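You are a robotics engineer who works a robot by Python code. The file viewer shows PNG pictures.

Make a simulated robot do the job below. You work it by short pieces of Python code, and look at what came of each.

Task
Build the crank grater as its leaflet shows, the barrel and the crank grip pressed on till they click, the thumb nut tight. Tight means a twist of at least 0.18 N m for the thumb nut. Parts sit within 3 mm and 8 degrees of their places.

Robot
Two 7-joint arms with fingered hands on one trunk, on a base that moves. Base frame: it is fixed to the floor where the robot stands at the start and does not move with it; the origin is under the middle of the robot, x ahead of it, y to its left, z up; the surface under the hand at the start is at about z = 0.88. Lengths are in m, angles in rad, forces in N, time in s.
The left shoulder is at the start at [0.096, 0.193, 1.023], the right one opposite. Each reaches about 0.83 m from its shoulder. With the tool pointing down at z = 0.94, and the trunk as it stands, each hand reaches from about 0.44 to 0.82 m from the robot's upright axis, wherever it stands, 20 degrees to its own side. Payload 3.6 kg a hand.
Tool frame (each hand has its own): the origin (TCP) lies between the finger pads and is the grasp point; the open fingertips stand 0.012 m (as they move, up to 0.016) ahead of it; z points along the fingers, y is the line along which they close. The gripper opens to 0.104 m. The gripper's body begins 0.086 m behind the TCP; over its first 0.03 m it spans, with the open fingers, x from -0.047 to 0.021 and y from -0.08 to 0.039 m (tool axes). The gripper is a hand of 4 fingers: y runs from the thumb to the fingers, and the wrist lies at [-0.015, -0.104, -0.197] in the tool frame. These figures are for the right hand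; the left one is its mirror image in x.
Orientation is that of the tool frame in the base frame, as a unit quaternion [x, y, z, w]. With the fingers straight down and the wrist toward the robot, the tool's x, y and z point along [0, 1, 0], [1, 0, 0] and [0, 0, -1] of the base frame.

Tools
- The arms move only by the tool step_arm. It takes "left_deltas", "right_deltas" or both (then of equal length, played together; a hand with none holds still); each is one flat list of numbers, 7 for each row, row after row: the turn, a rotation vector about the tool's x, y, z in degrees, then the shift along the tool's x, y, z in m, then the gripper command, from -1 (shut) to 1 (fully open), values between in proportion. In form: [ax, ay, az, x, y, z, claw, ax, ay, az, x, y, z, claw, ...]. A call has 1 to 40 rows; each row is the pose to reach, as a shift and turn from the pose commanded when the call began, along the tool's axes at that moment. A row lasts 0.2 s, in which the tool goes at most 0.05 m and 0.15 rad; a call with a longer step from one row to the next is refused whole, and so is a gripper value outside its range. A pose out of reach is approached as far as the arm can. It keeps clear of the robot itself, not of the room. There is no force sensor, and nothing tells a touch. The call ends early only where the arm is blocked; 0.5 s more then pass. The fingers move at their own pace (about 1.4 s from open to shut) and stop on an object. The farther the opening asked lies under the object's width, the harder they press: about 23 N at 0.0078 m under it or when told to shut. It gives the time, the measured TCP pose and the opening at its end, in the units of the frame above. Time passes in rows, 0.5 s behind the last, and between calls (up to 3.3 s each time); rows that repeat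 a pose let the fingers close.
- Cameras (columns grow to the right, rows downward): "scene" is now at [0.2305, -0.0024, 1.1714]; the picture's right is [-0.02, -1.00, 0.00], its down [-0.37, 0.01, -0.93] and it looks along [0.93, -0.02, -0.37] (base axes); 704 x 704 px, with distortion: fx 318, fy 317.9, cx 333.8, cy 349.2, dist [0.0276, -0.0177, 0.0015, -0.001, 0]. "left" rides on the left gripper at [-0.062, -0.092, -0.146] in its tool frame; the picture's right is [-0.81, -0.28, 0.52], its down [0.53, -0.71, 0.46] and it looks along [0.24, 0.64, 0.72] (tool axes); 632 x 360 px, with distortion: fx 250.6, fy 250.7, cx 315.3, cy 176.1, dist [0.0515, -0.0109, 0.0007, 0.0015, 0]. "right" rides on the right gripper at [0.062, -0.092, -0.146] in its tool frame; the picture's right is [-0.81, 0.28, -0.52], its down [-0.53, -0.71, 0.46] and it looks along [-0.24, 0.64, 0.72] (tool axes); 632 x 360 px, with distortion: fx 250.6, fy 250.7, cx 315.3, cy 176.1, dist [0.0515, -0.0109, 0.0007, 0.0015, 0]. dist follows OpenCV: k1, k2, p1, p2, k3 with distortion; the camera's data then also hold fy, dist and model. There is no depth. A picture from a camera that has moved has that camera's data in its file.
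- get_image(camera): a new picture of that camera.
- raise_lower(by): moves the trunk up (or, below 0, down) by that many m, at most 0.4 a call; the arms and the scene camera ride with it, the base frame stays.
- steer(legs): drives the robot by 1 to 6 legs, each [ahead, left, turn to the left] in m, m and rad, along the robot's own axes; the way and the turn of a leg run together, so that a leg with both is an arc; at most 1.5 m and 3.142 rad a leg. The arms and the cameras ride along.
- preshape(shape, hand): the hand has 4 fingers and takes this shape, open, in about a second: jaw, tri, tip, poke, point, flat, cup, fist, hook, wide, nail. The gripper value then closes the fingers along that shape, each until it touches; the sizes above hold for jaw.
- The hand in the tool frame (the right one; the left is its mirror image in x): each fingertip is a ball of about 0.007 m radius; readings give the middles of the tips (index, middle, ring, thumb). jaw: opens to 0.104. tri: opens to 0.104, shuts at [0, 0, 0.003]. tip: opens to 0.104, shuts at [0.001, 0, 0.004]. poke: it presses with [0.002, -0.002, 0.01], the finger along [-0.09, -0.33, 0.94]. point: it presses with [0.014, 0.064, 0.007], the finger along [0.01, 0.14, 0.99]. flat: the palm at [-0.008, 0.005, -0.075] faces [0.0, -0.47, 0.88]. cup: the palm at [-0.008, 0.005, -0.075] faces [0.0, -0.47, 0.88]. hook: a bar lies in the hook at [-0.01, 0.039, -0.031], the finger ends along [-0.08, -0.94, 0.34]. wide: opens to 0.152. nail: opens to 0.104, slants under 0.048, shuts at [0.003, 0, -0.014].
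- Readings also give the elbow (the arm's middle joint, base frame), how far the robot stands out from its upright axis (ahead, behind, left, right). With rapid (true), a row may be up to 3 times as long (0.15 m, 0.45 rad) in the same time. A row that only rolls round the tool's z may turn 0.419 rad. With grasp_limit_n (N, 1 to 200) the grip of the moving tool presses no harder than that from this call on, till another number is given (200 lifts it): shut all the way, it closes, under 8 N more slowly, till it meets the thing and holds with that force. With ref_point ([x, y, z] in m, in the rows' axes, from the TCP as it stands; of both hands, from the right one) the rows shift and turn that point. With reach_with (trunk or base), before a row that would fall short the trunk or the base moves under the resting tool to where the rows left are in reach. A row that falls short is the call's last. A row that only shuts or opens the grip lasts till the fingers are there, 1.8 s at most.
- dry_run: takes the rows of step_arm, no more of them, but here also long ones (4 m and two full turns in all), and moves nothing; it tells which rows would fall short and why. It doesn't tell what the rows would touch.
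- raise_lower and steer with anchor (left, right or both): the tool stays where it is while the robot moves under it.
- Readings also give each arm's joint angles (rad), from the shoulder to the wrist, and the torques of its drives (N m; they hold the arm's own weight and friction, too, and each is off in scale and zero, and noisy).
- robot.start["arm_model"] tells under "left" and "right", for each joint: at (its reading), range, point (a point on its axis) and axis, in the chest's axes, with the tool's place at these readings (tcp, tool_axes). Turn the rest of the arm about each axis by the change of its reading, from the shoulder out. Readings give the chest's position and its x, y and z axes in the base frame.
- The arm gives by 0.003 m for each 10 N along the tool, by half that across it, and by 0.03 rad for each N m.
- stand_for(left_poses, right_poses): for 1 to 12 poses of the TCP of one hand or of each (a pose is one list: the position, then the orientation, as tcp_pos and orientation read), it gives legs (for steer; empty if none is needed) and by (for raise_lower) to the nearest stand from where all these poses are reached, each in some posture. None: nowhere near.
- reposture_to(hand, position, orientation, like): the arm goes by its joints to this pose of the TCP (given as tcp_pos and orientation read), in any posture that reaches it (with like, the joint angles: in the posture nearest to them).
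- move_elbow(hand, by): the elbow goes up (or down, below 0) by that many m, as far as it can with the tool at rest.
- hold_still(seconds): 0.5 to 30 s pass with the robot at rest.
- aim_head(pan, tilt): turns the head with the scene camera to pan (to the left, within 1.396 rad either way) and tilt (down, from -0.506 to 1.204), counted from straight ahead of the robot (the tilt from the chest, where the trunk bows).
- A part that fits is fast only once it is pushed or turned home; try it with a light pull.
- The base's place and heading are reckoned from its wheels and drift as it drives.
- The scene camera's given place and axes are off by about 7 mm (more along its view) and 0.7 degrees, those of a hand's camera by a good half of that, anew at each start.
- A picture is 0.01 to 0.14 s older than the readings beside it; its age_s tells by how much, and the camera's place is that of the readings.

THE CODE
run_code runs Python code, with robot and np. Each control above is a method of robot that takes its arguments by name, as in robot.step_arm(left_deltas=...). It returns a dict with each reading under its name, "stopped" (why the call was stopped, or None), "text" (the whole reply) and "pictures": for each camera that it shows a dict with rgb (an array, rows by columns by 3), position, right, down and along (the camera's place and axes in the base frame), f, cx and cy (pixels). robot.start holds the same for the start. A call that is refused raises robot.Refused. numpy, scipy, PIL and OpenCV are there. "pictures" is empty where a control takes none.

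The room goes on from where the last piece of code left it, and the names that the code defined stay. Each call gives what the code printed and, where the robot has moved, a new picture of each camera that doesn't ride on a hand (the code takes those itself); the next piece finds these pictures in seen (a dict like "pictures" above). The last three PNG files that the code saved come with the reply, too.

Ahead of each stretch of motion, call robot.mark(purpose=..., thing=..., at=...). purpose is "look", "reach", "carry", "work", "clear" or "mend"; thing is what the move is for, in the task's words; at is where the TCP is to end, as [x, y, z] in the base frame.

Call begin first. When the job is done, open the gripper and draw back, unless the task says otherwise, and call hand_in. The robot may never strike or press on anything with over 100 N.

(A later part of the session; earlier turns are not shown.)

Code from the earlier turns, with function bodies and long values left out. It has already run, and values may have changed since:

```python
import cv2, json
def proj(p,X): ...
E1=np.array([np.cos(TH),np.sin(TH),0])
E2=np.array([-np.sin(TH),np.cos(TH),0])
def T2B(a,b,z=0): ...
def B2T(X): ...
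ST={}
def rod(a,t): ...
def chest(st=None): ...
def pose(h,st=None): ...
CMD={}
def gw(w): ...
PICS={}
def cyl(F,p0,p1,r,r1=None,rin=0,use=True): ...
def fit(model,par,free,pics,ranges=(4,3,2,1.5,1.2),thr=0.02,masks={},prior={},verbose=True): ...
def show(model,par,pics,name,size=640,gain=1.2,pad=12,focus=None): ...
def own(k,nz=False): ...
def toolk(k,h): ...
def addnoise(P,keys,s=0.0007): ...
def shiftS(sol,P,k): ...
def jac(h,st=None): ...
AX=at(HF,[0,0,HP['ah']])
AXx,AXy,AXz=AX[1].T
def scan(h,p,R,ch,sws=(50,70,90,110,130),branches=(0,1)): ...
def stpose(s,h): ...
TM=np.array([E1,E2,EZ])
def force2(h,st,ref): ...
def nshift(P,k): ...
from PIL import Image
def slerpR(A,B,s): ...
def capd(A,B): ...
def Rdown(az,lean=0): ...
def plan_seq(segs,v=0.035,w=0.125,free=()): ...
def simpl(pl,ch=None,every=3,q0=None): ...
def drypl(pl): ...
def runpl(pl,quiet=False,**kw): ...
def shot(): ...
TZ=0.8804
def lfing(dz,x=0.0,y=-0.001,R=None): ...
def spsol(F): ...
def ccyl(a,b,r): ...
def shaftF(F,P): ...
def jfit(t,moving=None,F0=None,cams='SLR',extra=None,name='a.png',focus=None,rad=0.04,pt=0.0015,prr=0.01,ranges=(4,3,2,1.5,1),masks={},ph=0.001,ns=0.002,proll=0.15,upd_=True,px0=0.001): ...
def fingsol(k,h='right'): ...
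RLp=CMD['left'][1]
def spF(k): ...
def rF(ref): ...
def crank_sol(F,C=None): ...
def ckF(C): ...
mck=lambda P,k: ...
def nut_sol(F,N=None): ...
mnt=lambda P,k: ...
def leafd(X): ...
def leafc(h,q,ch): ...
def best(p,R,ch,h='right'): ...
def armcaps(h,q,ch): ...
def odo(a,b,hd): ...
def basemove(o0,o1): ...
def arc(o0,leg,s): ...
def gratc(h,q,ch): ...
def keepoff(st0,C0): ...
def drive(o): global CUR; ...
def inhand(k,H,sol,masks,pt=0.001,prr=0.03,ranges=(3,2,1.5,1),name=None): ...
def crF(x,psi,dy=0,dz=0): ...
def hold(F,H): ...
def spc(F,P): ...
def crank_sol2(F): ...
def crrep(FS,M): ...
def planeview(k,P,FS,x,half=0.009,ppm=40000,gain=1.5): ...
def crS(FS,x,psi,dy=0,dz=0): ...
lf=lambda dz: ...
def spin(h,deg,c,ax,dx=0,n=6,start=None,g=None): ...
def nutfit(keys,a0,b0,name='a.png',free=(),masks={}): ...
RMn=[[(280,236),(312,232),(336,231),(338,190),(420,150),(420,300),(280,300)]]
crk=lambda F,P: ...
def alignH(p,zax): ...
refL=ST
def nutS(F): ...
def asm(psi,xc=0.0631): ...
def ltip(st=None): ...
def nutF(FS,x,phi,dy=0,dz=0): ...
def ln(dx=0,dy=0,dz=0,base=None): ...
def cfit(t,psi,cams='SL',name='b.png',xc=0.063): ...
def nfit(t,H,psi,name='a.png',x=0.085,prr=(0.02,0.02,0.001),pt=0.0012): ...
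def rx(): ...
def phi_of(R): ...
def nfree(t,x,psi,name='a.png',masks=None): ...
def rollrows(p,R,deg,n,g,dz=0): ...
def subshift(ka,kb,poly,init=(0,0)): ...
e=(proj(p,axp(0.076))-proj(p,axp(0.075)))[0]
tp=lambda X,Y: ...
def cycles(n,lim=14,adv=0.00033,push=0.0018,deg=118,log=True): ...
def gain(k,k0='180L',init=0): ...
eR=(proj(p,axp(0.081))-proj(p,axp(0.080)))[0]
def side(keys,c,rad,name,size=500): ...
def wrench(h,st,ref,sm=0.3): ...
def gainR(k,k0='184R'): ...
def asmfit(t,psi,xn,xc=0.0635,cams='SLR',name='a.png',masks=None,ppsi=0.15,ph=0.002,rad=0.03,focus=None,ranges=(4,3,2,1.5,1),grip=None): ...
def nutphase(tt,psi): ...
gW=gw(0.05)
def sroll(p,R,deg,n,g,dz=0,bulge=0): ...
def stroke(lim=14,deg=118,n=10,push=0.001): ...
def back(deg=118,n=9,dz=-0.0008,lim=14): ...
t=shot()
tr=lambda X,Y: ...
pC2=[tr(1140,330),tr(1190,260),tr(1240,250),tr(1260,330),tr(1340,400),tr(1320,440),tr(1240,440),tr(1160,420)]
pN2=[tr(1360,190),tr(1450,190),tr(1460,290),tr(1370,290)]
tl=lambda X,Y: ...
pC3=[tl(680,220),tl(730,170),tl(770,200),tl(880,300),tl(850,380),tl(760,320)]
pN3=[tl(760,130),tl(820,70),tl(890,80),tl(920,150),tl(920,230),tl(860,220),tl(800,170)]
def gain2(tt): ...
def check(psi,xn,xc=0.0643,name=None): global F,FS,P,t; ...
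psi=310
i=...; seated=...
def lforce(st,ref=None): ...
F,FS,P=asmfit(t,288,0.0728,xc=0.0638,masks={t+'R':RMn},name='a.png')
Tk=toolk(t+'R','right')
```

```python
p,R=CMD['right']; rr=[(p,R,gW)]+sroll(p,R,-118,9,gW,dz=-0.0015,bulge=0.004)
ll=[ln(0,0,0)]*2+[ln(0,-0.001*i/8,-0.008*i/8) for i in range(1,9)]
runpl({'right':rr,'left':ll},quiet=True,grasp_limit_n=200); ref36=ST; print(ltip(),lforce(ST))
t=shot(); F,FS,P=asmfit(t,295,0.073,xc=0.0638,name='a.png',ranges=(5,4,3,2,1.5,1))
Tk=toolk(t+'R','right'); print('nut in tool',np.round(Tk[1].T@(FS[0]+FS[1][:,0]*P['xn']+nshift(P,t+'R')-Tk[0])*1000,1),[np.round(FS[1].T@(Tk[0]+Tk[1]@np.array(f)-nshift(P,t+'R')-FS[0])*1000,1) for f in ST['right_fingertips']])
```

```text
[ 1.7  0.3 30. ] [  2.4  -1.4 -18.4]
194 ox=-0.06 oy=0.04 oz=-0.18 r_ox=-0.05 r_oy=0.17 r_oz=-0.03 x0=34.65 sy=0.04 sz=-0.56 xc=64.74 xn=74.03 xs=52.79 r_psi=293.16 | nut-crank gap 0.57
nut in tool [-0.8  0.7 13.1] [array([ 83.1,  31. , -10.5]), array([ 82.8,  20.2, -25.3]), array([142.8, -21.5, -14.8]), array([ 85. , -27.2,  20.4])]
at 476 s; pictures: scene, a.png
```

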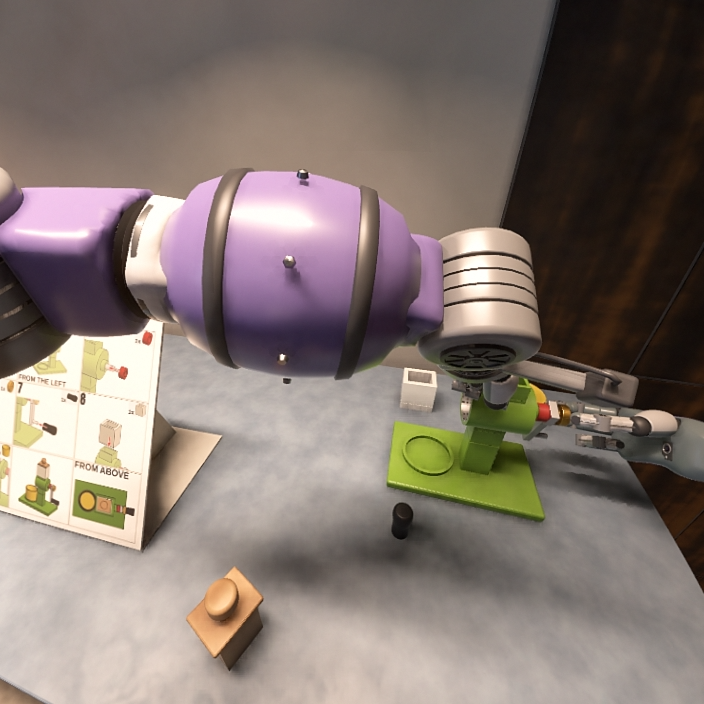

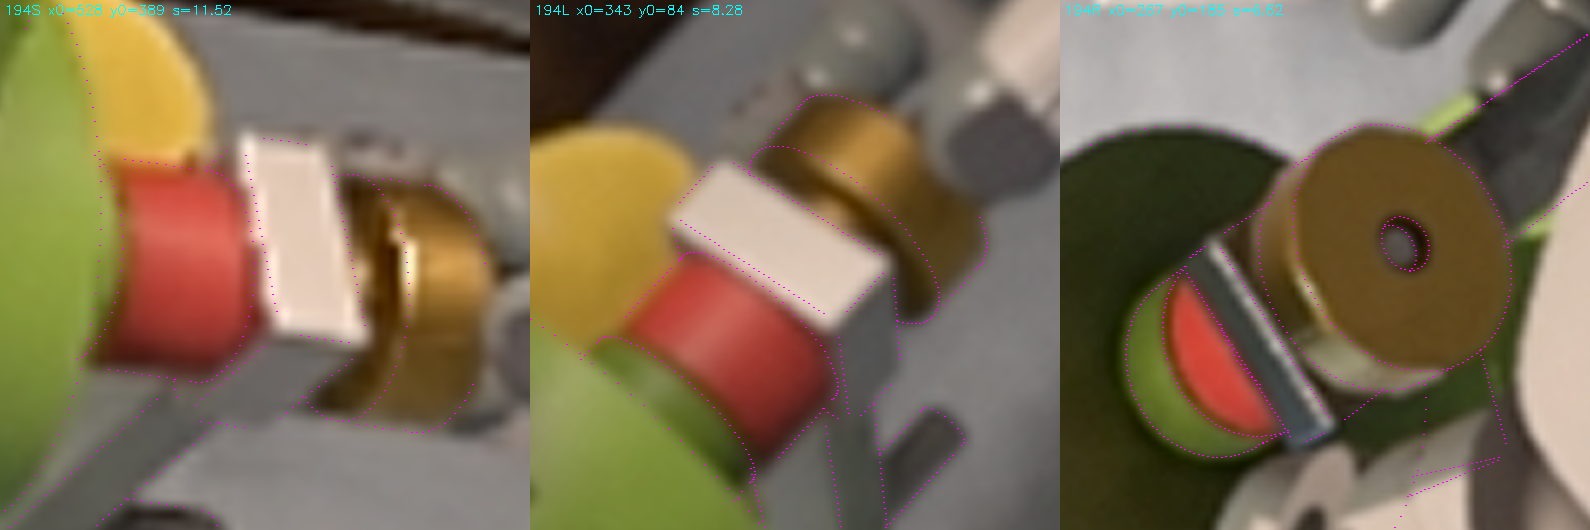

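```python
p,R=CMD['right']; p=p+R@np.array([-0.0005,0.0004,0.0005])
runpl({'right':[(p,R,gW),(p,R,-1)],'left':[ln(0,0,-0.002)]*2},quiet=True,grasp_limit_n=200); refG=ST; print('grip',ST['right_grip_width'],ST['right_joint torques'][6],ltip(),lforce(ST))
turned=0; psi=293
for i in range(4):
    p,R=CMD['right']; runpl({'right':rollrows(p,R,20,3,-1)},quiet=True,grasp_limit_n=200); turned+=20
    fl=lforce(ST); print(turned,'w',ST['right_grip_width'],'q7',ST['right_joint torques'][6],'phi %.1f'%phi_of(pose('right')[1]),ltip(),fl,'twist %.2f'%(-fl[1]*0.0258))
    psi=check(psi-4,0.073,xc=0.0638,name='a.png')
    if fl[1]<-10 or psi<274: break
```

```text
grip 0.0171 -0.01 [ 2.4 -0.8 29.9] [  0.8  -4.8 -21.9]
20 w 0.0149 q7 0.01 phi -55.8 [ 2.3 -0.4 29.7] [ -0.6  -6.3 -21.2] twist 0.16
195 ox=-0.19 oy=-0.16 oz=-0.39 r_ox=0.14 r_oy=0.09 r_oz=-0.40 x0=34.98 sy=0.29 sz=-0.52 xc=64.80 xn=74.46 xs=52.95 r_psi=292.51 | nut-crank gap 0.94
40 w 0.0156 q7 0.14 phi -76.1 [ 2.6  0.9 29.3] [ -0.6  -7.  -20.8] twist 0.18
196 ox=-0.48 oy=-0.40 oz=-0.20 r_ox=0.28 r_oy=-0.02 r_oz=-0.30 x0=34.75 sy=0.10 sz=-0.53 xc=64.68 xn=74.41 xs=52.77 r_psi=289.23 | nut-crank gap 1.02
60 w 0.0142 q7 0.29 phi -95.7 [ 3.6  3.9 30. ] [ -1.4 -11.5 -18.5] twist 0.30
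197 ox=-0.19 oy=-0.45 oz=0.10 r_ox=0.16 r_oy=0.05 r_oz=0.13 x0=34.51 sy=0.31 sz=-0.49 xc=64.74 xn=73.77 xs=52.77 r_psi=281.45 | nut-crank gap 0.32
at 482 s; pictures: scene, a.png
```

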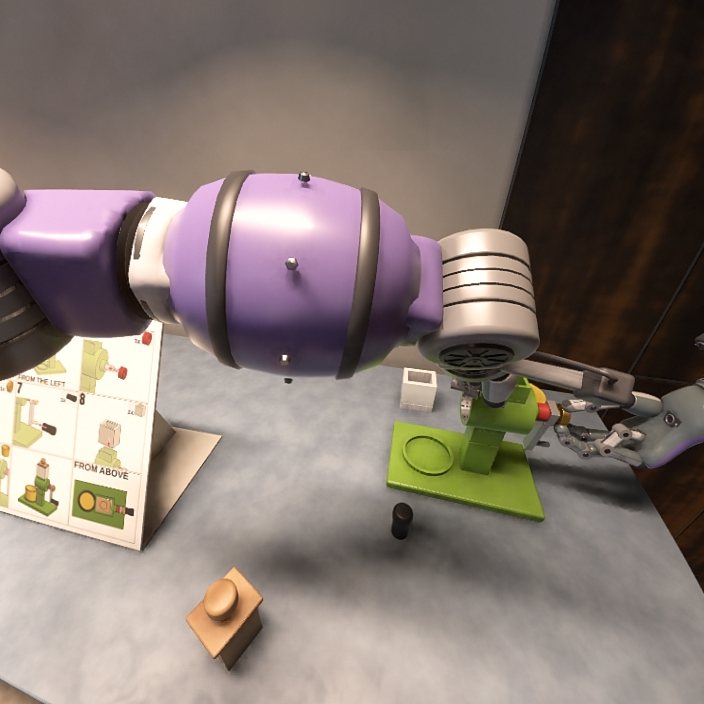

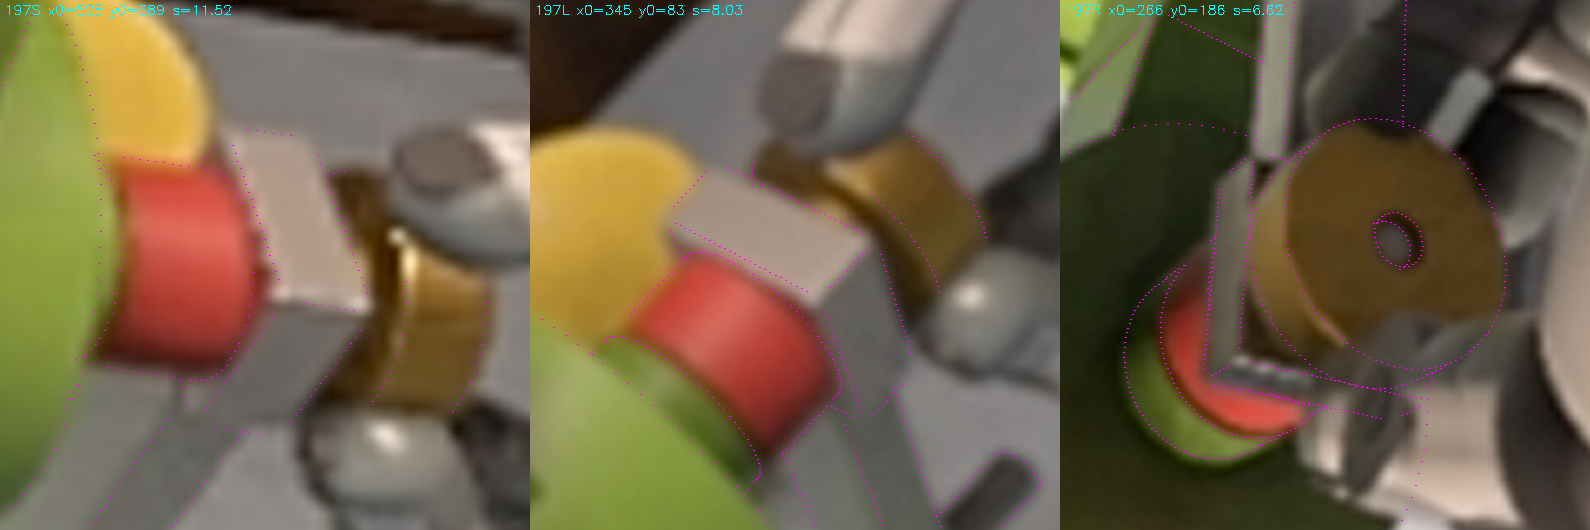

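```python
for k in ['177','178','179','181','182','188','191','192','193','194','195','196','197']:
    s=PICS[k+'R']['st']; J=jac('right',s); print(k,'phi %.0f'%phi_of(stpose(s,'right')[1]),s['right_joint torques'],'q7 row',np.round(AX[1].T@J[:3,6],2),np.round(AX[1].T@J[3:,6],2),'L',lforce(PICS[k+'L']['st']))
print(wrench('right',ST,PICS['178R']['st'])); print(ST['right_fingertips'],PICS['195R']['st']['right_fingertips'])
print([robot.get_image(camera='right').get('right_joint torques') for i in range(4)])
```

```text
177 phi -38 [2.83, 5.55, 11.18, 1.29, 0.39, 0.25, 0.02] q7 row [0.01 0.03 0.02] [-0.75  0.53 -0.4 ] L [ -0.   -3.4 -10.2]
178 phi -98 [4.77, 7.25, 9.62, 0.78, 0.51, -0.08, 0.08] q7 row [ 0.01  0.03 -0.02] [-0.75 -0.06 -0.65] L [  1.3  -1.8 -12.5]
179 phi -158 [6.92, 2.2, 6.82, 0.65, 0.1, -0.14, 0.19] q7 row [ 0.01  0.   -0.04] [-0.78 -0.57 -0.27] L [ -0.5  -4.1 -10.5]
181 phi -154 [8.21, 3.59, 9.18, 0.65, 1.14, 0.02, 0.07] q7 row [ 0.01  0.   -0.04] [-0.81 -0.52 -0.28] L [  0.6  -2.3 -12.3]
182 phi -154 [8.34, 2.68, 9.46, 1.07, 1.2, -0.03, 0.01] q7 row [ 0.01  0.   -0.04] [-0.81 -0.52 -0.27] L [ -0.1  -3.5 -10.6]
188 phi -154 [7.69, -0.03, 7.65, -0.36, 0.55, 0.14, 0.12] q7 row [ 0.01  0.   -0.04] [-0.8  -0.55 -0.26] L [  1.3  -0.  -11.4]
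191 phi -154 [6.95, 0.87, 7.22, -0.25, 0.22, 0.1, 0.15] q7 row [ 0.01  0.   -0.04] [-0.79 -0.55 -0.26] L [ -0.4  -1.7 -10.2]
192 phi -154 [7.49, 1.35, 7.71, -0.22, 0.45, -0.13, 0.11] q7 row [ 0.01  0.   -0.04] [-0.8  -0.54 -0.25] L [-1.2 -2.2 -9.9]
193 phi -154 [7.35, 2.03, 7.38, 0.01, 0.49, -0.1, 0.19] q7 row [ 0.01  0.   -0.04] [-0.8  -0.55 -0.26] L [-1.1 -6.  -8.1]
194 phi -36 [3.47, 0.76, 10.55, 0.9, 0.45, -0.14, 0.02] q7 row [0.01 0.03 0.02] [-0.8   0.49 -0.35] L [  2.4  -1.4 -18.4]
195 phi -56 [2.26, 2.56, 9.2, 0.15, 0.19, 0.19, 0.01] q7 row [0.01 0.04 0.01] [-0.8   0.34 -0.5 ] L [ -0.6  -6.3 -21.2]
196 phi -76 [4.04, 3.21, 9.7, 0.0, 0.47, -0.25, 0.14] q7 row [ 0.01  0.04 -0.  ] [-0.8   0.15 -0.58] L [ -0.6  -7.  -20.8]
197 phi -96 [4.39, 2.52, 9.49, -0.72, 0.32, -0.58, 0.29] q7 row [ 0.01  0.03 -0.02] [-0.8  -0.06 -0.6 ] L [ -1.4 -11.5 -18.5]
(array([-3.4,  9.7, -3.2]), array([-0.77,  0.04,  1.25]), array([0.7, 1.1, 0.8]), array([0.12, 0.19, 0.21]))
[[0.0089, 0.0135, 0.0039], [-0.0095, 0.0127, 0.0039], [-0.0263, -0.0039, -0.0667], [-0.0036, -0.0182, 0.0033]] [[0.0102, 0.0147, 0.0038], [-0.009, 0.0141, 0.0037], [-0.0263, -0.0039, -0.0667], [-0.0034, -0.0178, 0.0024]]
[None, None, None, None]
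at 482 s; pictures: none, as the robot has not moved
```

```python
p,R=CMD['right']; runpl({'right':rollrows(p,R,15,3,-1)},quiet=True,grasp_limit_n=200); turned+=15
fl=lforce(ST); print(turned,'w',ST['right_grip_width'],ST['right_joint torques'],'phi %.1f'%phi_of(pose('right')[1]),ltip(),fl,'twist %.2f'%(-fl[1]*0.0258),ST['right_fingertips'])
psi=check(273,0.073,xc=0.0645,name='a.png')
```

```text
75 w 0.0141 [5.46, 1.31, 9.02, -1.06, 0.21, -1.05, 0.44] phi -110.8 [ 3.7  4.  30.1] [ -1.5 -11.9 -18.9] twist 0.31 [[0.0093, 0.0156, 0.0044], [-0.0101, 0.0102, 0.002], [-0.0263, -0.0039, -0.0667], [-0.0039, -0.0172, 0.0014]]
198 ox=-0.48 oy=-0.23 oz=0.12 r_ox=0.05 r_oy=0.16 r_oz=0.32 x0=34.38 sy=0.17 sz=-0.21 xc=63.52 xn=73.57 xs=52.07 r_psi=277.22 | nut-crank gap 1.34
at 483 s; pictures: scene, a.png
```

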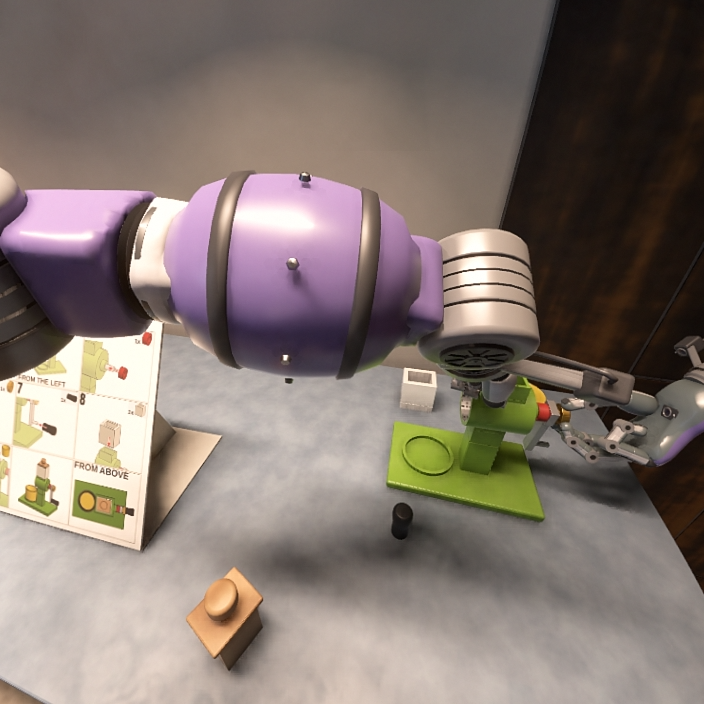

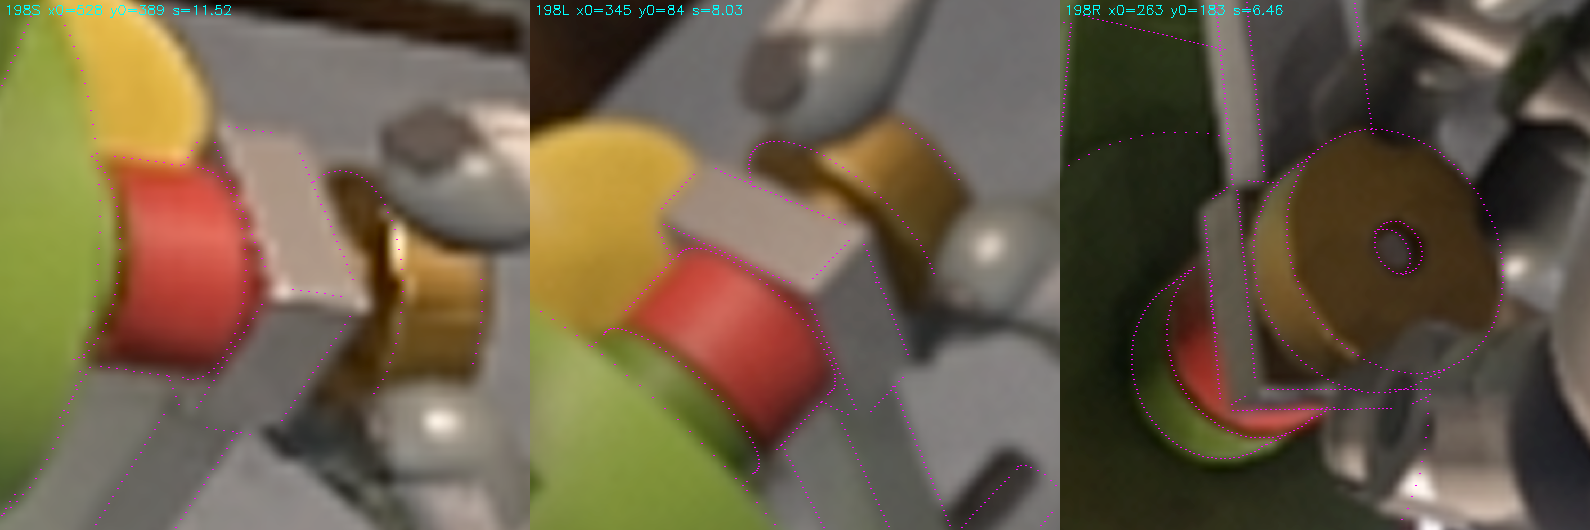

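```python
Image.fromarray(np.hstack([cv2.resize(a,(500,500),interpolation=cv2.INTER_CUBIC) for a in (PICS[t+'S']['rgb'][495:545,376:426],PICS['166R']['rgb'][310:360,318:368],PICS['167S']['rgb'][395:445,345:395])])).save('a.png')
print([ (k,np.round(proj(own(k),T2B(0.2376,0.326,0.90))[0])) for k in PICS if int(k[:-1])>=150 and 10<proj(own(k),T2B(0.2376,0.326,0.90))[0][0]<620 and 10<proj(own(k),T2B(0.2376,0.326,0.90))[0][1]<350 and k[-1]!='S'])
ch=chest(); ql=np.array(ST['left_joint angles'])
for az in (0,20,40,60,80):
    for sw,br,q,ok,pts in scan('right',T2B(0.2376,0.326,0.915),Rdown(az),ch,sws=(70,100,130),branches=(0,)):
        if ok: print(az,sw,np.round(q,2),np.round(B2T(pts[3]),2),'arms %.3f'%capd(armcaps('left',ql,ch),armcaps('right',q,ch)))
```

```text
[('150R', array([341., 209.])), ('160R', array([320., 249.])), ('161R', array([333., 244.])), ('162R', array([337., 244.])), ('163R', array([341., 242.])), ('164R', array([345., 342.])), ('165R', array([345., 342.])), ('166R', array([345., 342.])), ('173R', array([336., 340.])), ('175R', array([336., 350.])), ('178R', array([328., 231.])), ('179R', array([249., 169.])), ('180R', array([337., 348.])), ('181R', array([260., 163.])), ('182R', array([260., 163.])), ('186R', array([338., 349.])), ('188R', array([254., 162.])), ('189R', array([339., 344.])), ('190R', array([339., 344.])), ('191R', array([254., 162.])), ('192R', array([255., 161.])), ('193R', array([256., 162.])), ('194R', array([340., 344.])), ('195R', array([347., 300.])), ('196R', array([343., 259.])), ('197R', array([331., 224.])), ('198R', array([315., 201.]))]
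0 70 [ 1.51  0.73 -1.23  2.43 -2.55  2.   -1.45] [0.21 0.04 1.04] arms 0.007
0 100 [ 2.15  0.73 -1.89  2.43 -2.3   1.66 -1.06] [0.24 0.05 1.18] arms -0.041
0 130 [ 2.63  0.47 -2.4   2.43 -2.19  1.27 -0.74] [0.22 0.11 1.3 ] arms -0.071
20 70 [ 1.41  0.86 -1.12  2.48 -2.53  1.73 -1.82] [ 0.19 -0.    1.04] arms 0.015
20 100 [ 2.17  0.89 -1.92  2.48 -2.4   1.41 -1.43] [0.22 0.   1.18] arms -0.018
20 130 [ 2.68  0.59 -2.5   2.48 -2.41  1.06 -1.03] [0.21 0.07 1.3 ] arms -0.054
40 70 [ 1.3   0.96 -0.97  2.45 -2.4   1.45 -2.22] [ 0.16 -0.03  1.04] arms -0.003
40 100 [ 2.19  1.02 -1.94  2.45 -2.38  1.1  -1.84] [ 0.2  -0.03  1.18] arms -0.003
40 130 [ 2.72  0.74 -2.57  2.45 -2.51  0.8  -1.4 ] [0.2  0.03 1.3 ] arms -0.020
60 70 [ 1.24  1.02 -0.85  2.37 -2.16  1.25 -2.68] [ 0.15 -0.05  1.05] arms -0.004
60 100 [ 2.2   1.1  -1.95  2.37 -2.16  0.83 -2.36] [ 0.18 -0.05  1.18] arms -0.004
60 130 [ 2.71  0.86 -2.57  2.37 -2.35  0.53 -1.97] [ 0.19 -0.01  1.28] arms -0.005
80 130 [ 2.71  0.89 -2.57  2.25 -1.7   0.33 -2.9 ] [ 0.19 -0.01  1.27] arms -0.010
at 483 s; pictures: a.png
```

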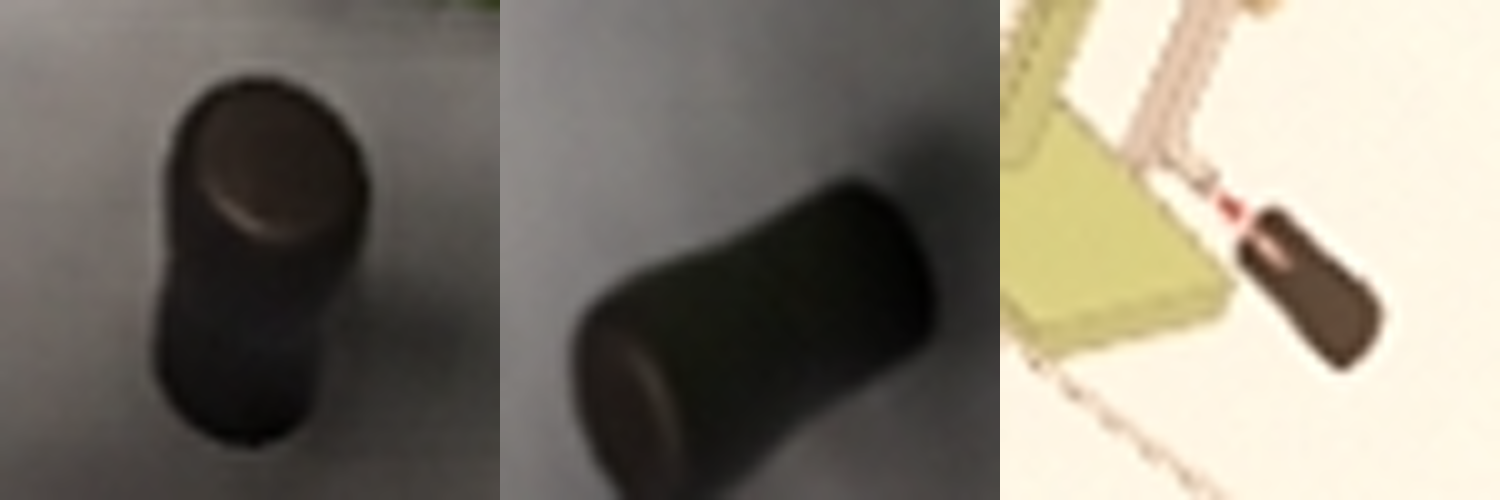

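```python
GP=dict(a=0.2376,b=0.326,r0=0.0105,r1=0.0100,r2=0.0120,r3=0.0100,z1=0.016,z2=0.036,H=0.044)
def grip_sol(F,G=None):
    G=G or GP
    return [cyl(F,[0,0,0],[0,0,G['z1']],G['r0'],G['r1'],use=[0,4,5]),cyl(F,[0,0,G['z1']],[0,0,G['z2']],G['r1'],G['r2'],use=[4,5]),cyl(F,[0,0,G['z2']],[0,0,G['H']],G['r2'],G['r3'],use=[1,4,5])]
keys=['198S','172S','173R','189R','194R','195R']
side(keys,T2B(0.2376,0.326,0.90),0.035,'b.png',size=400)
```

```text
at 483 s; pictures: b.png
```

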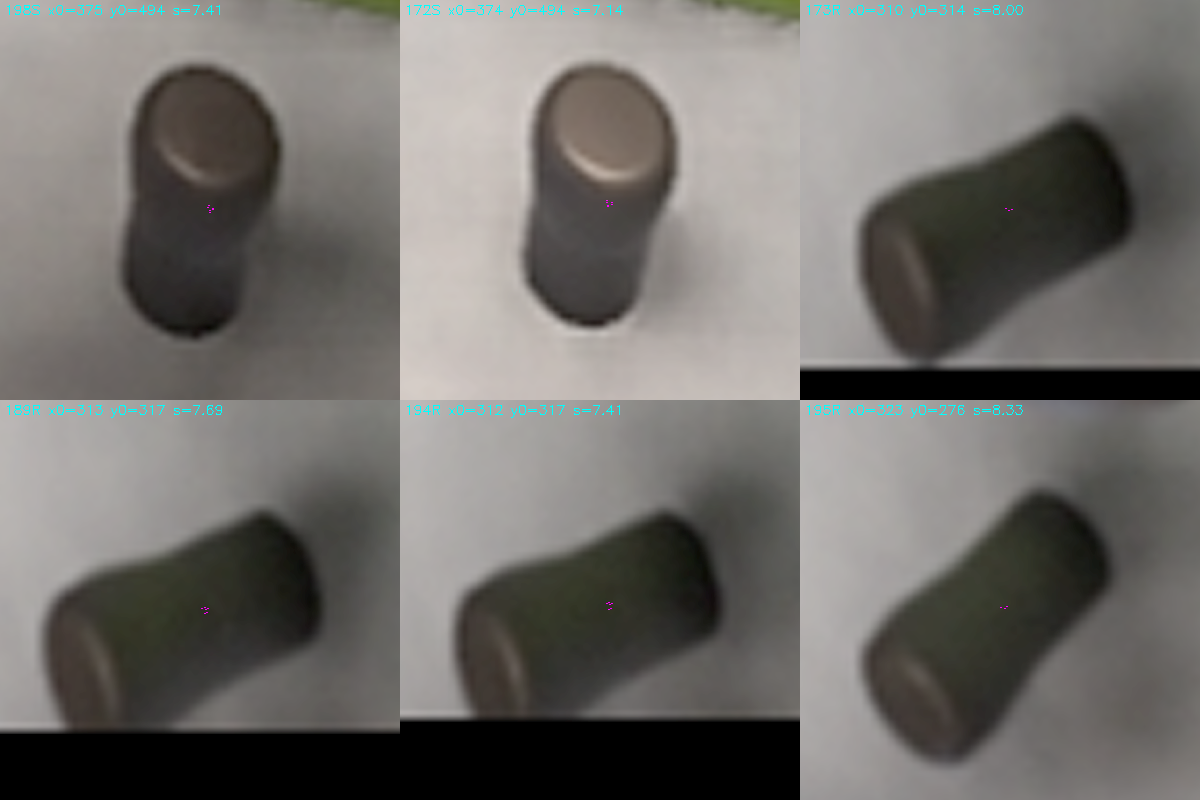

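```python
keys=['198S','172S','173R','195R']
G=dict(GP); G.update(a=0.2366,b=0.328,z1=0.022,z2=0.038,H=0.046)
G,fr,pr=addnoise(G,keys,0.001)
m=lambda P,k:shiftS(grip_sol((T2B(P['a'],P['b'],TZ),np.eye(3)),P),P,k)
ps={k:own(k) for k in keys}
G=fit(m,G,list(G),ps,ranges=(4,3,2,1.5,1),prior=dict(pr,z1=0.004,z2=0.003),thr=0.015); show(m,G,ps,'b.png',size=400)
GP={k:G[k] for k in GP}
```

```text
a=236.28(0.57)  b=328.64(0.63)  r0=10.68(0.21)  r1=10.06(0.34)  r2=12.92(0.50)  r3=10.59(0.15)  z1=21.44(2.72)  z2=38.54(1.94)  H=44.36(0.42)  n_198Sx=0.45(0.70)  n_198Sy=0.24(0.62)  n_198Sz=0.48(0.88)  n_172Sx=0.50(0.70)  n_172Sy=0.02(0.62)  n_172Sz=0.61(0.88)  n_173Rx=-1.22(0.64)  n_173Ry=-0.51(0.82)  n_173Rz=-0.35(0.65)  n_195Rx=0.27(0.68)  n_195Ry=0.25(0.79)  n_195Rz=-0.40(0.66)
    198S 50 / 50 med 0.21    172S 50 / 50 med 0.24    173R 41 / 42 med 0.16    195R 43 / 45 med 0.16
at 483 s; pictures: b.png
```

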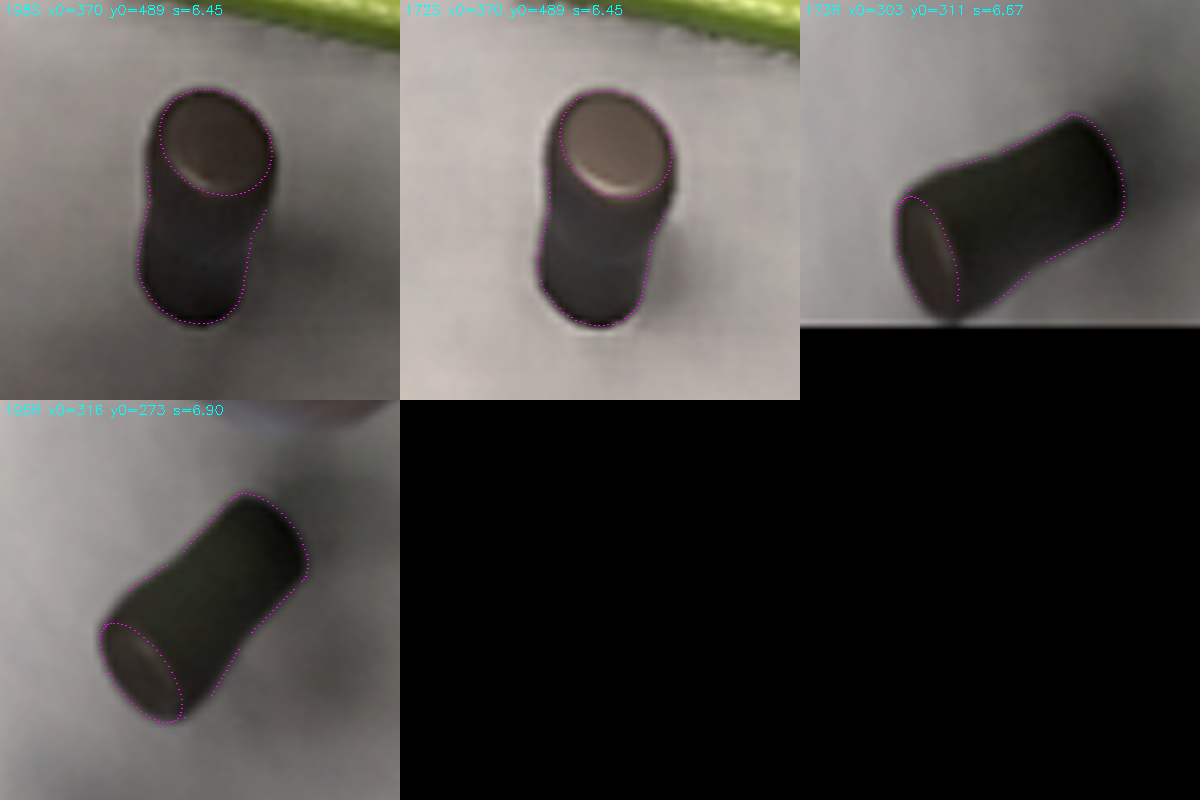

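```python
offR=CMD['right'][0]-pose('right')[0]; print(np.round(TM@offR*1000,1))
p,R=CMD['right']; gG=gw(0.044)
Rg=Rdown(35,0); pg=T2B(GP['a'],GP['b'],0.918)
pl_up=lfing(0.06,x=0,y=0.003); plaside=(T2B(0.35,0.37,1.17),RLp,-1)
segs=[dict(right=[(p,R,gW)],left=[(*CMD['left'],-1)],n=1),
      dict(left=[pl_up],right=[(p+AXx*0.045+AXz*0.005,R,gW)],n=4),
      dict(left=[plaside],right=[(T2B(0.27,0.08,1.03),slerpR(R,Rg,0.4),gG),(T2B(0.22,0.2,1.02),slerpR(R,Rg,0.85),gG),(pg+[0,0,0.075]-E2*0.015,Rg,gG)],v=0.04,w=0.14),
      dict(right=[(pg+[0,0,0.035]+E1*0.003+E2*0.004,Rg,gG)],n=3,ease=True)]
pl=plan_seq(segs); print(len(pl['right'])); q=simpl(pl,every=2); print(drypl(pl))
```

```text
[ 4.3  4.1 -4.6]
28
0  | l [0.3  0.26 1.02] [ 2.3  0.  -1.7  1.7  1.2 -1.1  1.2] e0.000 elb[0.1  0.59 1.25] leaf 0.158 | r [0.36 0.15 1.01] [ 2.   1.4 -1.7  1.4 -0.6  1.4 -1.2] e0.000 elb[ 0.11 -0.12  1.16] leaf 0.498 | arms 0.088
2  | l [0.31 0.26 1.06] [ 2.4  0.  -1.6  1.7  1.3 -1.1  1.1] e0.000 elb[0.1  0.58 1.27] leaf 0.174 | r [0.36 0.12 1.01] [ 2.   1.4 -1.7  1.3 -0.6  1.5 -1.3] e0.000 elb[ 0.11 -0.12  1.16] leaf 0.520 | arms 0.119
4  | l [0.31 0.26 1.1 ] [ 2.4  0.  -1.6  1.6  1.4 -1.2  1. ] e0.000 elb[0.09 0.58 1.28] leaf 0.191 | r [0.36 0.1  1.02] [ 2.   1.4 -1.7  1.3 -0.6  1.6 -1.3] e0.000 elb[ 0.11 -0.12  1.16] leaf 0.533 | arms 0.154
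6  | l [0.31 0.27 1.11] [ 2.4  0.  -1.6  1.6  1.4 -1.2  1. ] e0.000 elb[0.09 0.59 1.29] leaf 0.190 | r [0.34 0.1  1.02] [ 2.   1.5 -1.6  1.4 -0.7  1.6 -1.5] e0.000 elb[ 0.1  -0.13  1.16] leaf 0.533 | arms 0.163
8  | l [0.32 0.28 1.12] [ 2.4  0.1 -1.5  1.6  1.4 -1.2  1. ] e0.000 elb[0.09 0.6  1.29] leaf 0.189 | r [0.32 0.09 1.02] [ 2.1  1.5 -1.6  1.5 -0.8  1.6 -1.6] e0.000 elb[ 0.08 -0.13  1.17] leaf 0.533 | arms 0.174
10  | l [0.32 0.29 1.12] [ 2.5  0.1 -1.5  1.6  1.4 -1.2  0.9] e0.000 elb[0.08 0.6  1.29] leaf 0.188 | r [0.29 0.09 1.03] [ 2.1  1.6 -1.6  1.6 -0.9  1.6 -1.8] e0.000 elb[ 0.07 -0.14  1.17] leaf 0.533 | arms 0.187
12  | l [0.33 0.31 1.13] [ 2.5  0.1 -1.5  1.6  1.4 -1.2  0.9] e0.000 elb[0.08 0.61 1.29] leaf 0.187 | r [0.27 0.08 1.03] [ 2.1  1.6 -1.5  1.7 -1.   1.6 -1.9] e0.000 elb[ 0.05 -0.15  1.17] leaf 0.533 | arms 0.202
14  | l [0.33 0.32 1.14] [ 2.5  0.1 -1.5  1.6  1.5 -1.2  0.8] e0.000 elb[0.08 0.61 1.29] leaf 0.186 | r [0.26 0.11 1.03] [ 2.2  1.6 -1.5  1.9 -1.2  1.5 -2. ] e0.000 elb[ 0.05 -0.15  1.17] leaf 0.513 | arms 0.182
16  | l [0.33 0.33 1.14] [ 2.5  0.2 -1.5  1.5  1.5 -1.2  0.8] e0.000 elb[0.08 0.62 1.29] leaf 0.185 | r [0.25 0.13 1.03] [ 2.2  1.6 -1.5  2.1 -1.3  1.5 -2. ] e0.000 elb[ 0.05 -0.15  1.17] leaf 0.483 | arms 0.155
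18  | l [0.34 0.34 1.15] [ 2.5  0.2 -1.5  1.5  1.5 -1.2  0.8] e0.000 elb[0.07 0.62 1.29] leaf 0.185 | r [0.24 0.16 1.02] [ 2.2  1.6 -1.5  2.2 -1.4  1.4 -2.1] e0.000 elb[ 0.06 -0.15  1.17] leaf 0.453 | arms 0.127
20  | l [0.34 0.35 1.16] [ 2.5  0.2 -1.5  1.5  1.5 -1.2  0.7] e0.000 elb[0.07 0.63 1.29] leaf 0.185 | r [0.23 0.19 1.02] [ 2.2  1.6 -1.4  2.4 -1.5  1.4 -2.1] e0.000 elb[ 0.07 -0.14  1.18] leaf 0.423 | arms 0.125
22  | l [0.35 0.36 1.16] [ 2.5  0.2 -1.5  1.5  1.5 -1.2  0.7] e0.000 elb[0.07 0.63 1.29] leaf 0.185 | r [0.23 0.24 1.01] [ 2.2  1.4 -1.5  2.5 -1.8  1.3 -2. ] e0.000 elb[ 0.12 -0.11  1.18] leaf 0.370 | arms 0.122
24  | l [0.35 0.37 1.17] [ 2.5  0.2 -1.5  1.5  1.5 -1.2  0.6] e0.000 elb[0.07 0.64 1.29] leaf 0.185 | r [0.24 0.31 0.99] [ 2.1  1.1 -1.6  2.5 -2.1  1.3 -1.9] e0.000 elb[ 0.19 -0.05  1.18] leaf 0.294 | arms 0.098
26  | l [0.35 0.37 1.17] [ 2.5  0.2 -1.5  1.5  1.5 -1.2  0.6] e0.000 elb[0.07 0.64 1.29] leaf 0.185 | r [0.24 0.33 0.97] [ 2.1  1.  -1.6  2.5 -2.2  1.3 -1.9] e0.000 elb[ 0.2  -0.03  1.17] leaf 0.283 | arms 0.110
27  | l [0.35 0.37 1.17] [ 2.5  0.2 -1.5  1.5  1.5 -1.2  0.6] e0.000 elb[0.07 0.64 1.29] leaf 0.185 | r [0.24 0.33 0.95] [ 2.   1.  -1.6  2.5 -2.2  1.3 -1.9] e0.000 elb[ 0.2  -0.03  1.16] leaf 0.277 | arms 0.116
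GATE FAIL 28 right hand would fall short: row 24, 25 (row 24: joint 4 at its end (1 is at the shoulder); short by 0.038 m and 0.14 rad; the last pose is in reach with the trunk moved by 0.05 m; with reach_with the robot looks for a place from which the rows are in reach)
left fingertips at the last pose, as now bent (base frame): [[0.888, -0.055, 1.175], [0.817, -0.021, 1.228], [0.818, -0.005, 1.233], [0.852, -0.054, 1.199]]
right fingertips at the last pose, as now bent (base frame): [[0.73, -0.075, 0.95], [0.741, -0.093, 0.952], [0.742, -0.113, 1.02], [0.717, -0.109, 0.952]]
False
at 483 s; pictures: scene
```

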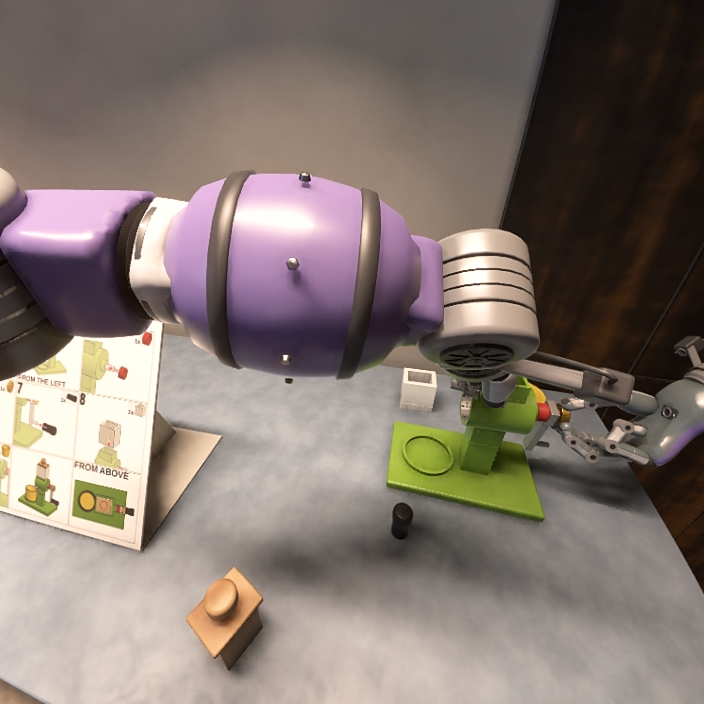

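```python
Rg=Rdown(62,0)
def tiltb(Rz,deg): return rod(E1,np.radians(deg))@Rz    # tips the fingers toward +b
Rm1=tiltb(Rdown(-45),65); Rm2=tiltb(Rdown(15),40); Rm3=tiltb(Rdown(55),12)
print(np.round(TM@Rm1[:,2],2))
segs=[dict(right=[(p,R,gW)],left=[(*CMD['left'],-1)],n=1),
      dict(left=[pl_up],right=[(p+AXx*0.045+AXz*0.005,R,gW)],n=4),
      dict(left=[plaside],right=[(T2B(0.28,0.10,1.01),Rm1,gG),(T2B(0.235,0.21,0.99),Rm2,gG),(pg+[0,0,0.05]-E2*0.018,Rm3,gG)],v=0.04,w=0.145),
      dict(right=[(pg+[0,0,0.032]+E1*0.003+E2*0.004,Rg,gG)],n=3)]
pl=plan_seq(segs); print(len(pl['right'])); q=simpl({'right':pl['right']},every=2,q0=None); print(drypl(pl))
def handpts(p,R,w=0.044):
    return np.array([p+R@np.array(v) for v in ([0.009,w/2+.007,0.004],[-0.009,w/2+.007,0.004],[0,-w/2-.008,0.003],[-0.011,0.05,-0.03],[0.012,0.045,-0.03],[-0.035,0.03,-0.035],[-0.035,0.03,-0.085],[0.01,0.03,-0.085],[0,-0.05,-0.06],[0.062,-0.092,-0.146])])
for i in range(5,len(pl['right']),2):
    X=(handpts(*pl['right'][i][:2])-AX[0])@AX[1]; dh=np.hypot(np.maximum(np.abs(X[:,0]-0.025)-0.067,0),np.maximum(np.hypot(X[:,1],np.maximum(np.abs(X[:,2]+0.035)-0.07,0))-0.035,0)); print(i,'grater %.3f'%dh.min(),'zmin %.3f'%(X[:,2].min()+AX[0][2]),end=' | ')
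```

```text
[ 0.    0.91 -0.42]
31
0  | r [0.36 0.15 1.01] [ 2.   1.4 -1.7  1.4 -0.6  1.4 -1.2] e0.000 elb[ 0.11 -0.12  1.16] leaf 0.498 | arms 0.090
2  | r [0.36 0.12 1.01] [ 2.   1.4 -1.7  1.3 -0.6  1.5 -1.3] e0.000 elb[ 0.11 -0.12  1.16] leaf 0.520 | arms 0.109
4  | r [0.36 0.1  1.02] [ 2.   1.4 -1.7  1.3 -0.6  1.6 -1.3] e0.000 elb[ 0.11 -0.12  1.16] leaf 0.533 | arms 0.130
6  | r [0.34 0.1  1.01] [ 2.   1.6 -1.6  1.5 -0.7  1.4 -1.4] e0.000 elb[ 0.07 -0.14  1.16] leaf 0.533 | arms 0.125
8  | r [0.33 0.1  1.01] [ 2.   1.7 -1.6  1.7 -0.9  1.2 -1.5] e0.000 elb[ 0.03 -0.15  1.17] leaf 0.533 | arms 0.121
10  | r [0.31 0.1  1.01] [ 2.   1.8 -1.6  1.9 -1.   1.1 -1.6] e0.000 elb[-0.01 -0.16  1.17] leaf 0.532 | arms 0.119
12  | r [0.29 0.1  1.01] [ 2.1  2.  -1.6  2.1 -1.2  0.9 -1.7] e0.000 elb[-0.05 -0.17  1.17] leaf 0.529 | arms 0.119
14  | r [0.27 0.12 1.01] [ 2.1  2.  -1.7  2.3 -1.3  0.8 -1.8] e0.000 elb[-0.07 -0.17  1.16] leaf 0.511 | arms 0.106
16  | r [0.26 0.14 1.  ] [ 2.1  2.  -1.7  2.4 -1.5  0.6 -1.9] e0.000 elb[-0.07 -0.17  1.16] leaf 0.482 | arms 0.082
18  | r [0.25 0.17 1.  ] [ 2.1  2.  -1.7  2.5 -1.7  0.5 -2. ] e0.000 elb[-0.06 -0.17  1.16] leaf 0.453 | arms 0.062
20  | r [0.24 0.2  0.99] [ 2.1  2.  -1.8  2.5 -1.9  0.4 -2. ] e0.004 elb[-0.05 -0.17  1.16] leaf 0.425 | arms 0.047
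22  | r [0.24 0.23 0.99] [ 2.   1.8 -1.8  2.5 -2.   0.4 -2.1] e0.009 elb[-0.01 -0.17  1.16] leaf 0.394 | arms 0.030
24  | r [0.24 0.26 0.98] [ 2.   1.6 -1.7  2.5 -2.1  0.6 -2.2] e0.004 elb[ 0.05 -0.15  1.16] leaf 0.357 | arms -0.001
26  | r [0.24 0.29 0.97] [ 2.   1.5 -1.7  2.5 -2.1  0.7 -2.3] e0.000 elb[ 0.1  -0.12  1.16] leaf 0.320 | arms -0.015
28  | r [0.24 0.32 0.96] [ 2.1  1.3 -1.7  2.4 -2.   0.8 -2.4] e0.000 elb[ 0.15 -0.09  1.16] leaf 0.294 | arms -0.014
30  | r [0.24 0.33 0.95] [ 2.1  1.1 -1.7  2.4 -2.   1.  -2.5] e0.000 elb[ 0.18 -0.05  1.17] leaf 0.274 | arms -0.038
GATE FAIL 31 right hand would fall short: row 21, 22, 23, 24, 25, 26 (row 21: joint 4 at its end (1 is at the shoulder); short by 0.009 m and 0.07 rad; the last pose is in reach with the trunk moved by 0.05 m; with reach_with the robot looks for a place from which the rows are in reach)
left fingertips at the last pose, as now bent (base frame): [[0.888, -0.055, 1.175], [0.817, -0.021, 1.228], [0.818, -0.005, 1.233], [0.852, -0.054, 1.199]]
right fingertips at the last pose, as now bent (base frame): [[0.721, -0.076, 0.947], [0.739, -0.086, 0.949], [0.749, -0.104, 1.017], [0.725, -0.112, 0.949]]
False
5 grater 0.031 zmin 0.970 | 7 grater 0.028 zmin 0.969 | 9 grater 0.031 zmin 0.971 | 11 grater 0.038 zmin 0.976 | 13 grater 0.040 zmin 0.983 | 15 grater 0.028 zmin 0.984 | 17 grater 0.020 zmin 0.984 | 19 grater 0.027 zmin 0.985 | 21 grater 0.037 zmin 0.982 | 23 grater 0.037 zmin 0.973 | 25 grater 0.038 zmin 0.966 | 27 grater 0.049 zmin 0.960 | 29 grater 0.070 zmin 0.951 |
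at 483 s; pictures: scene
```

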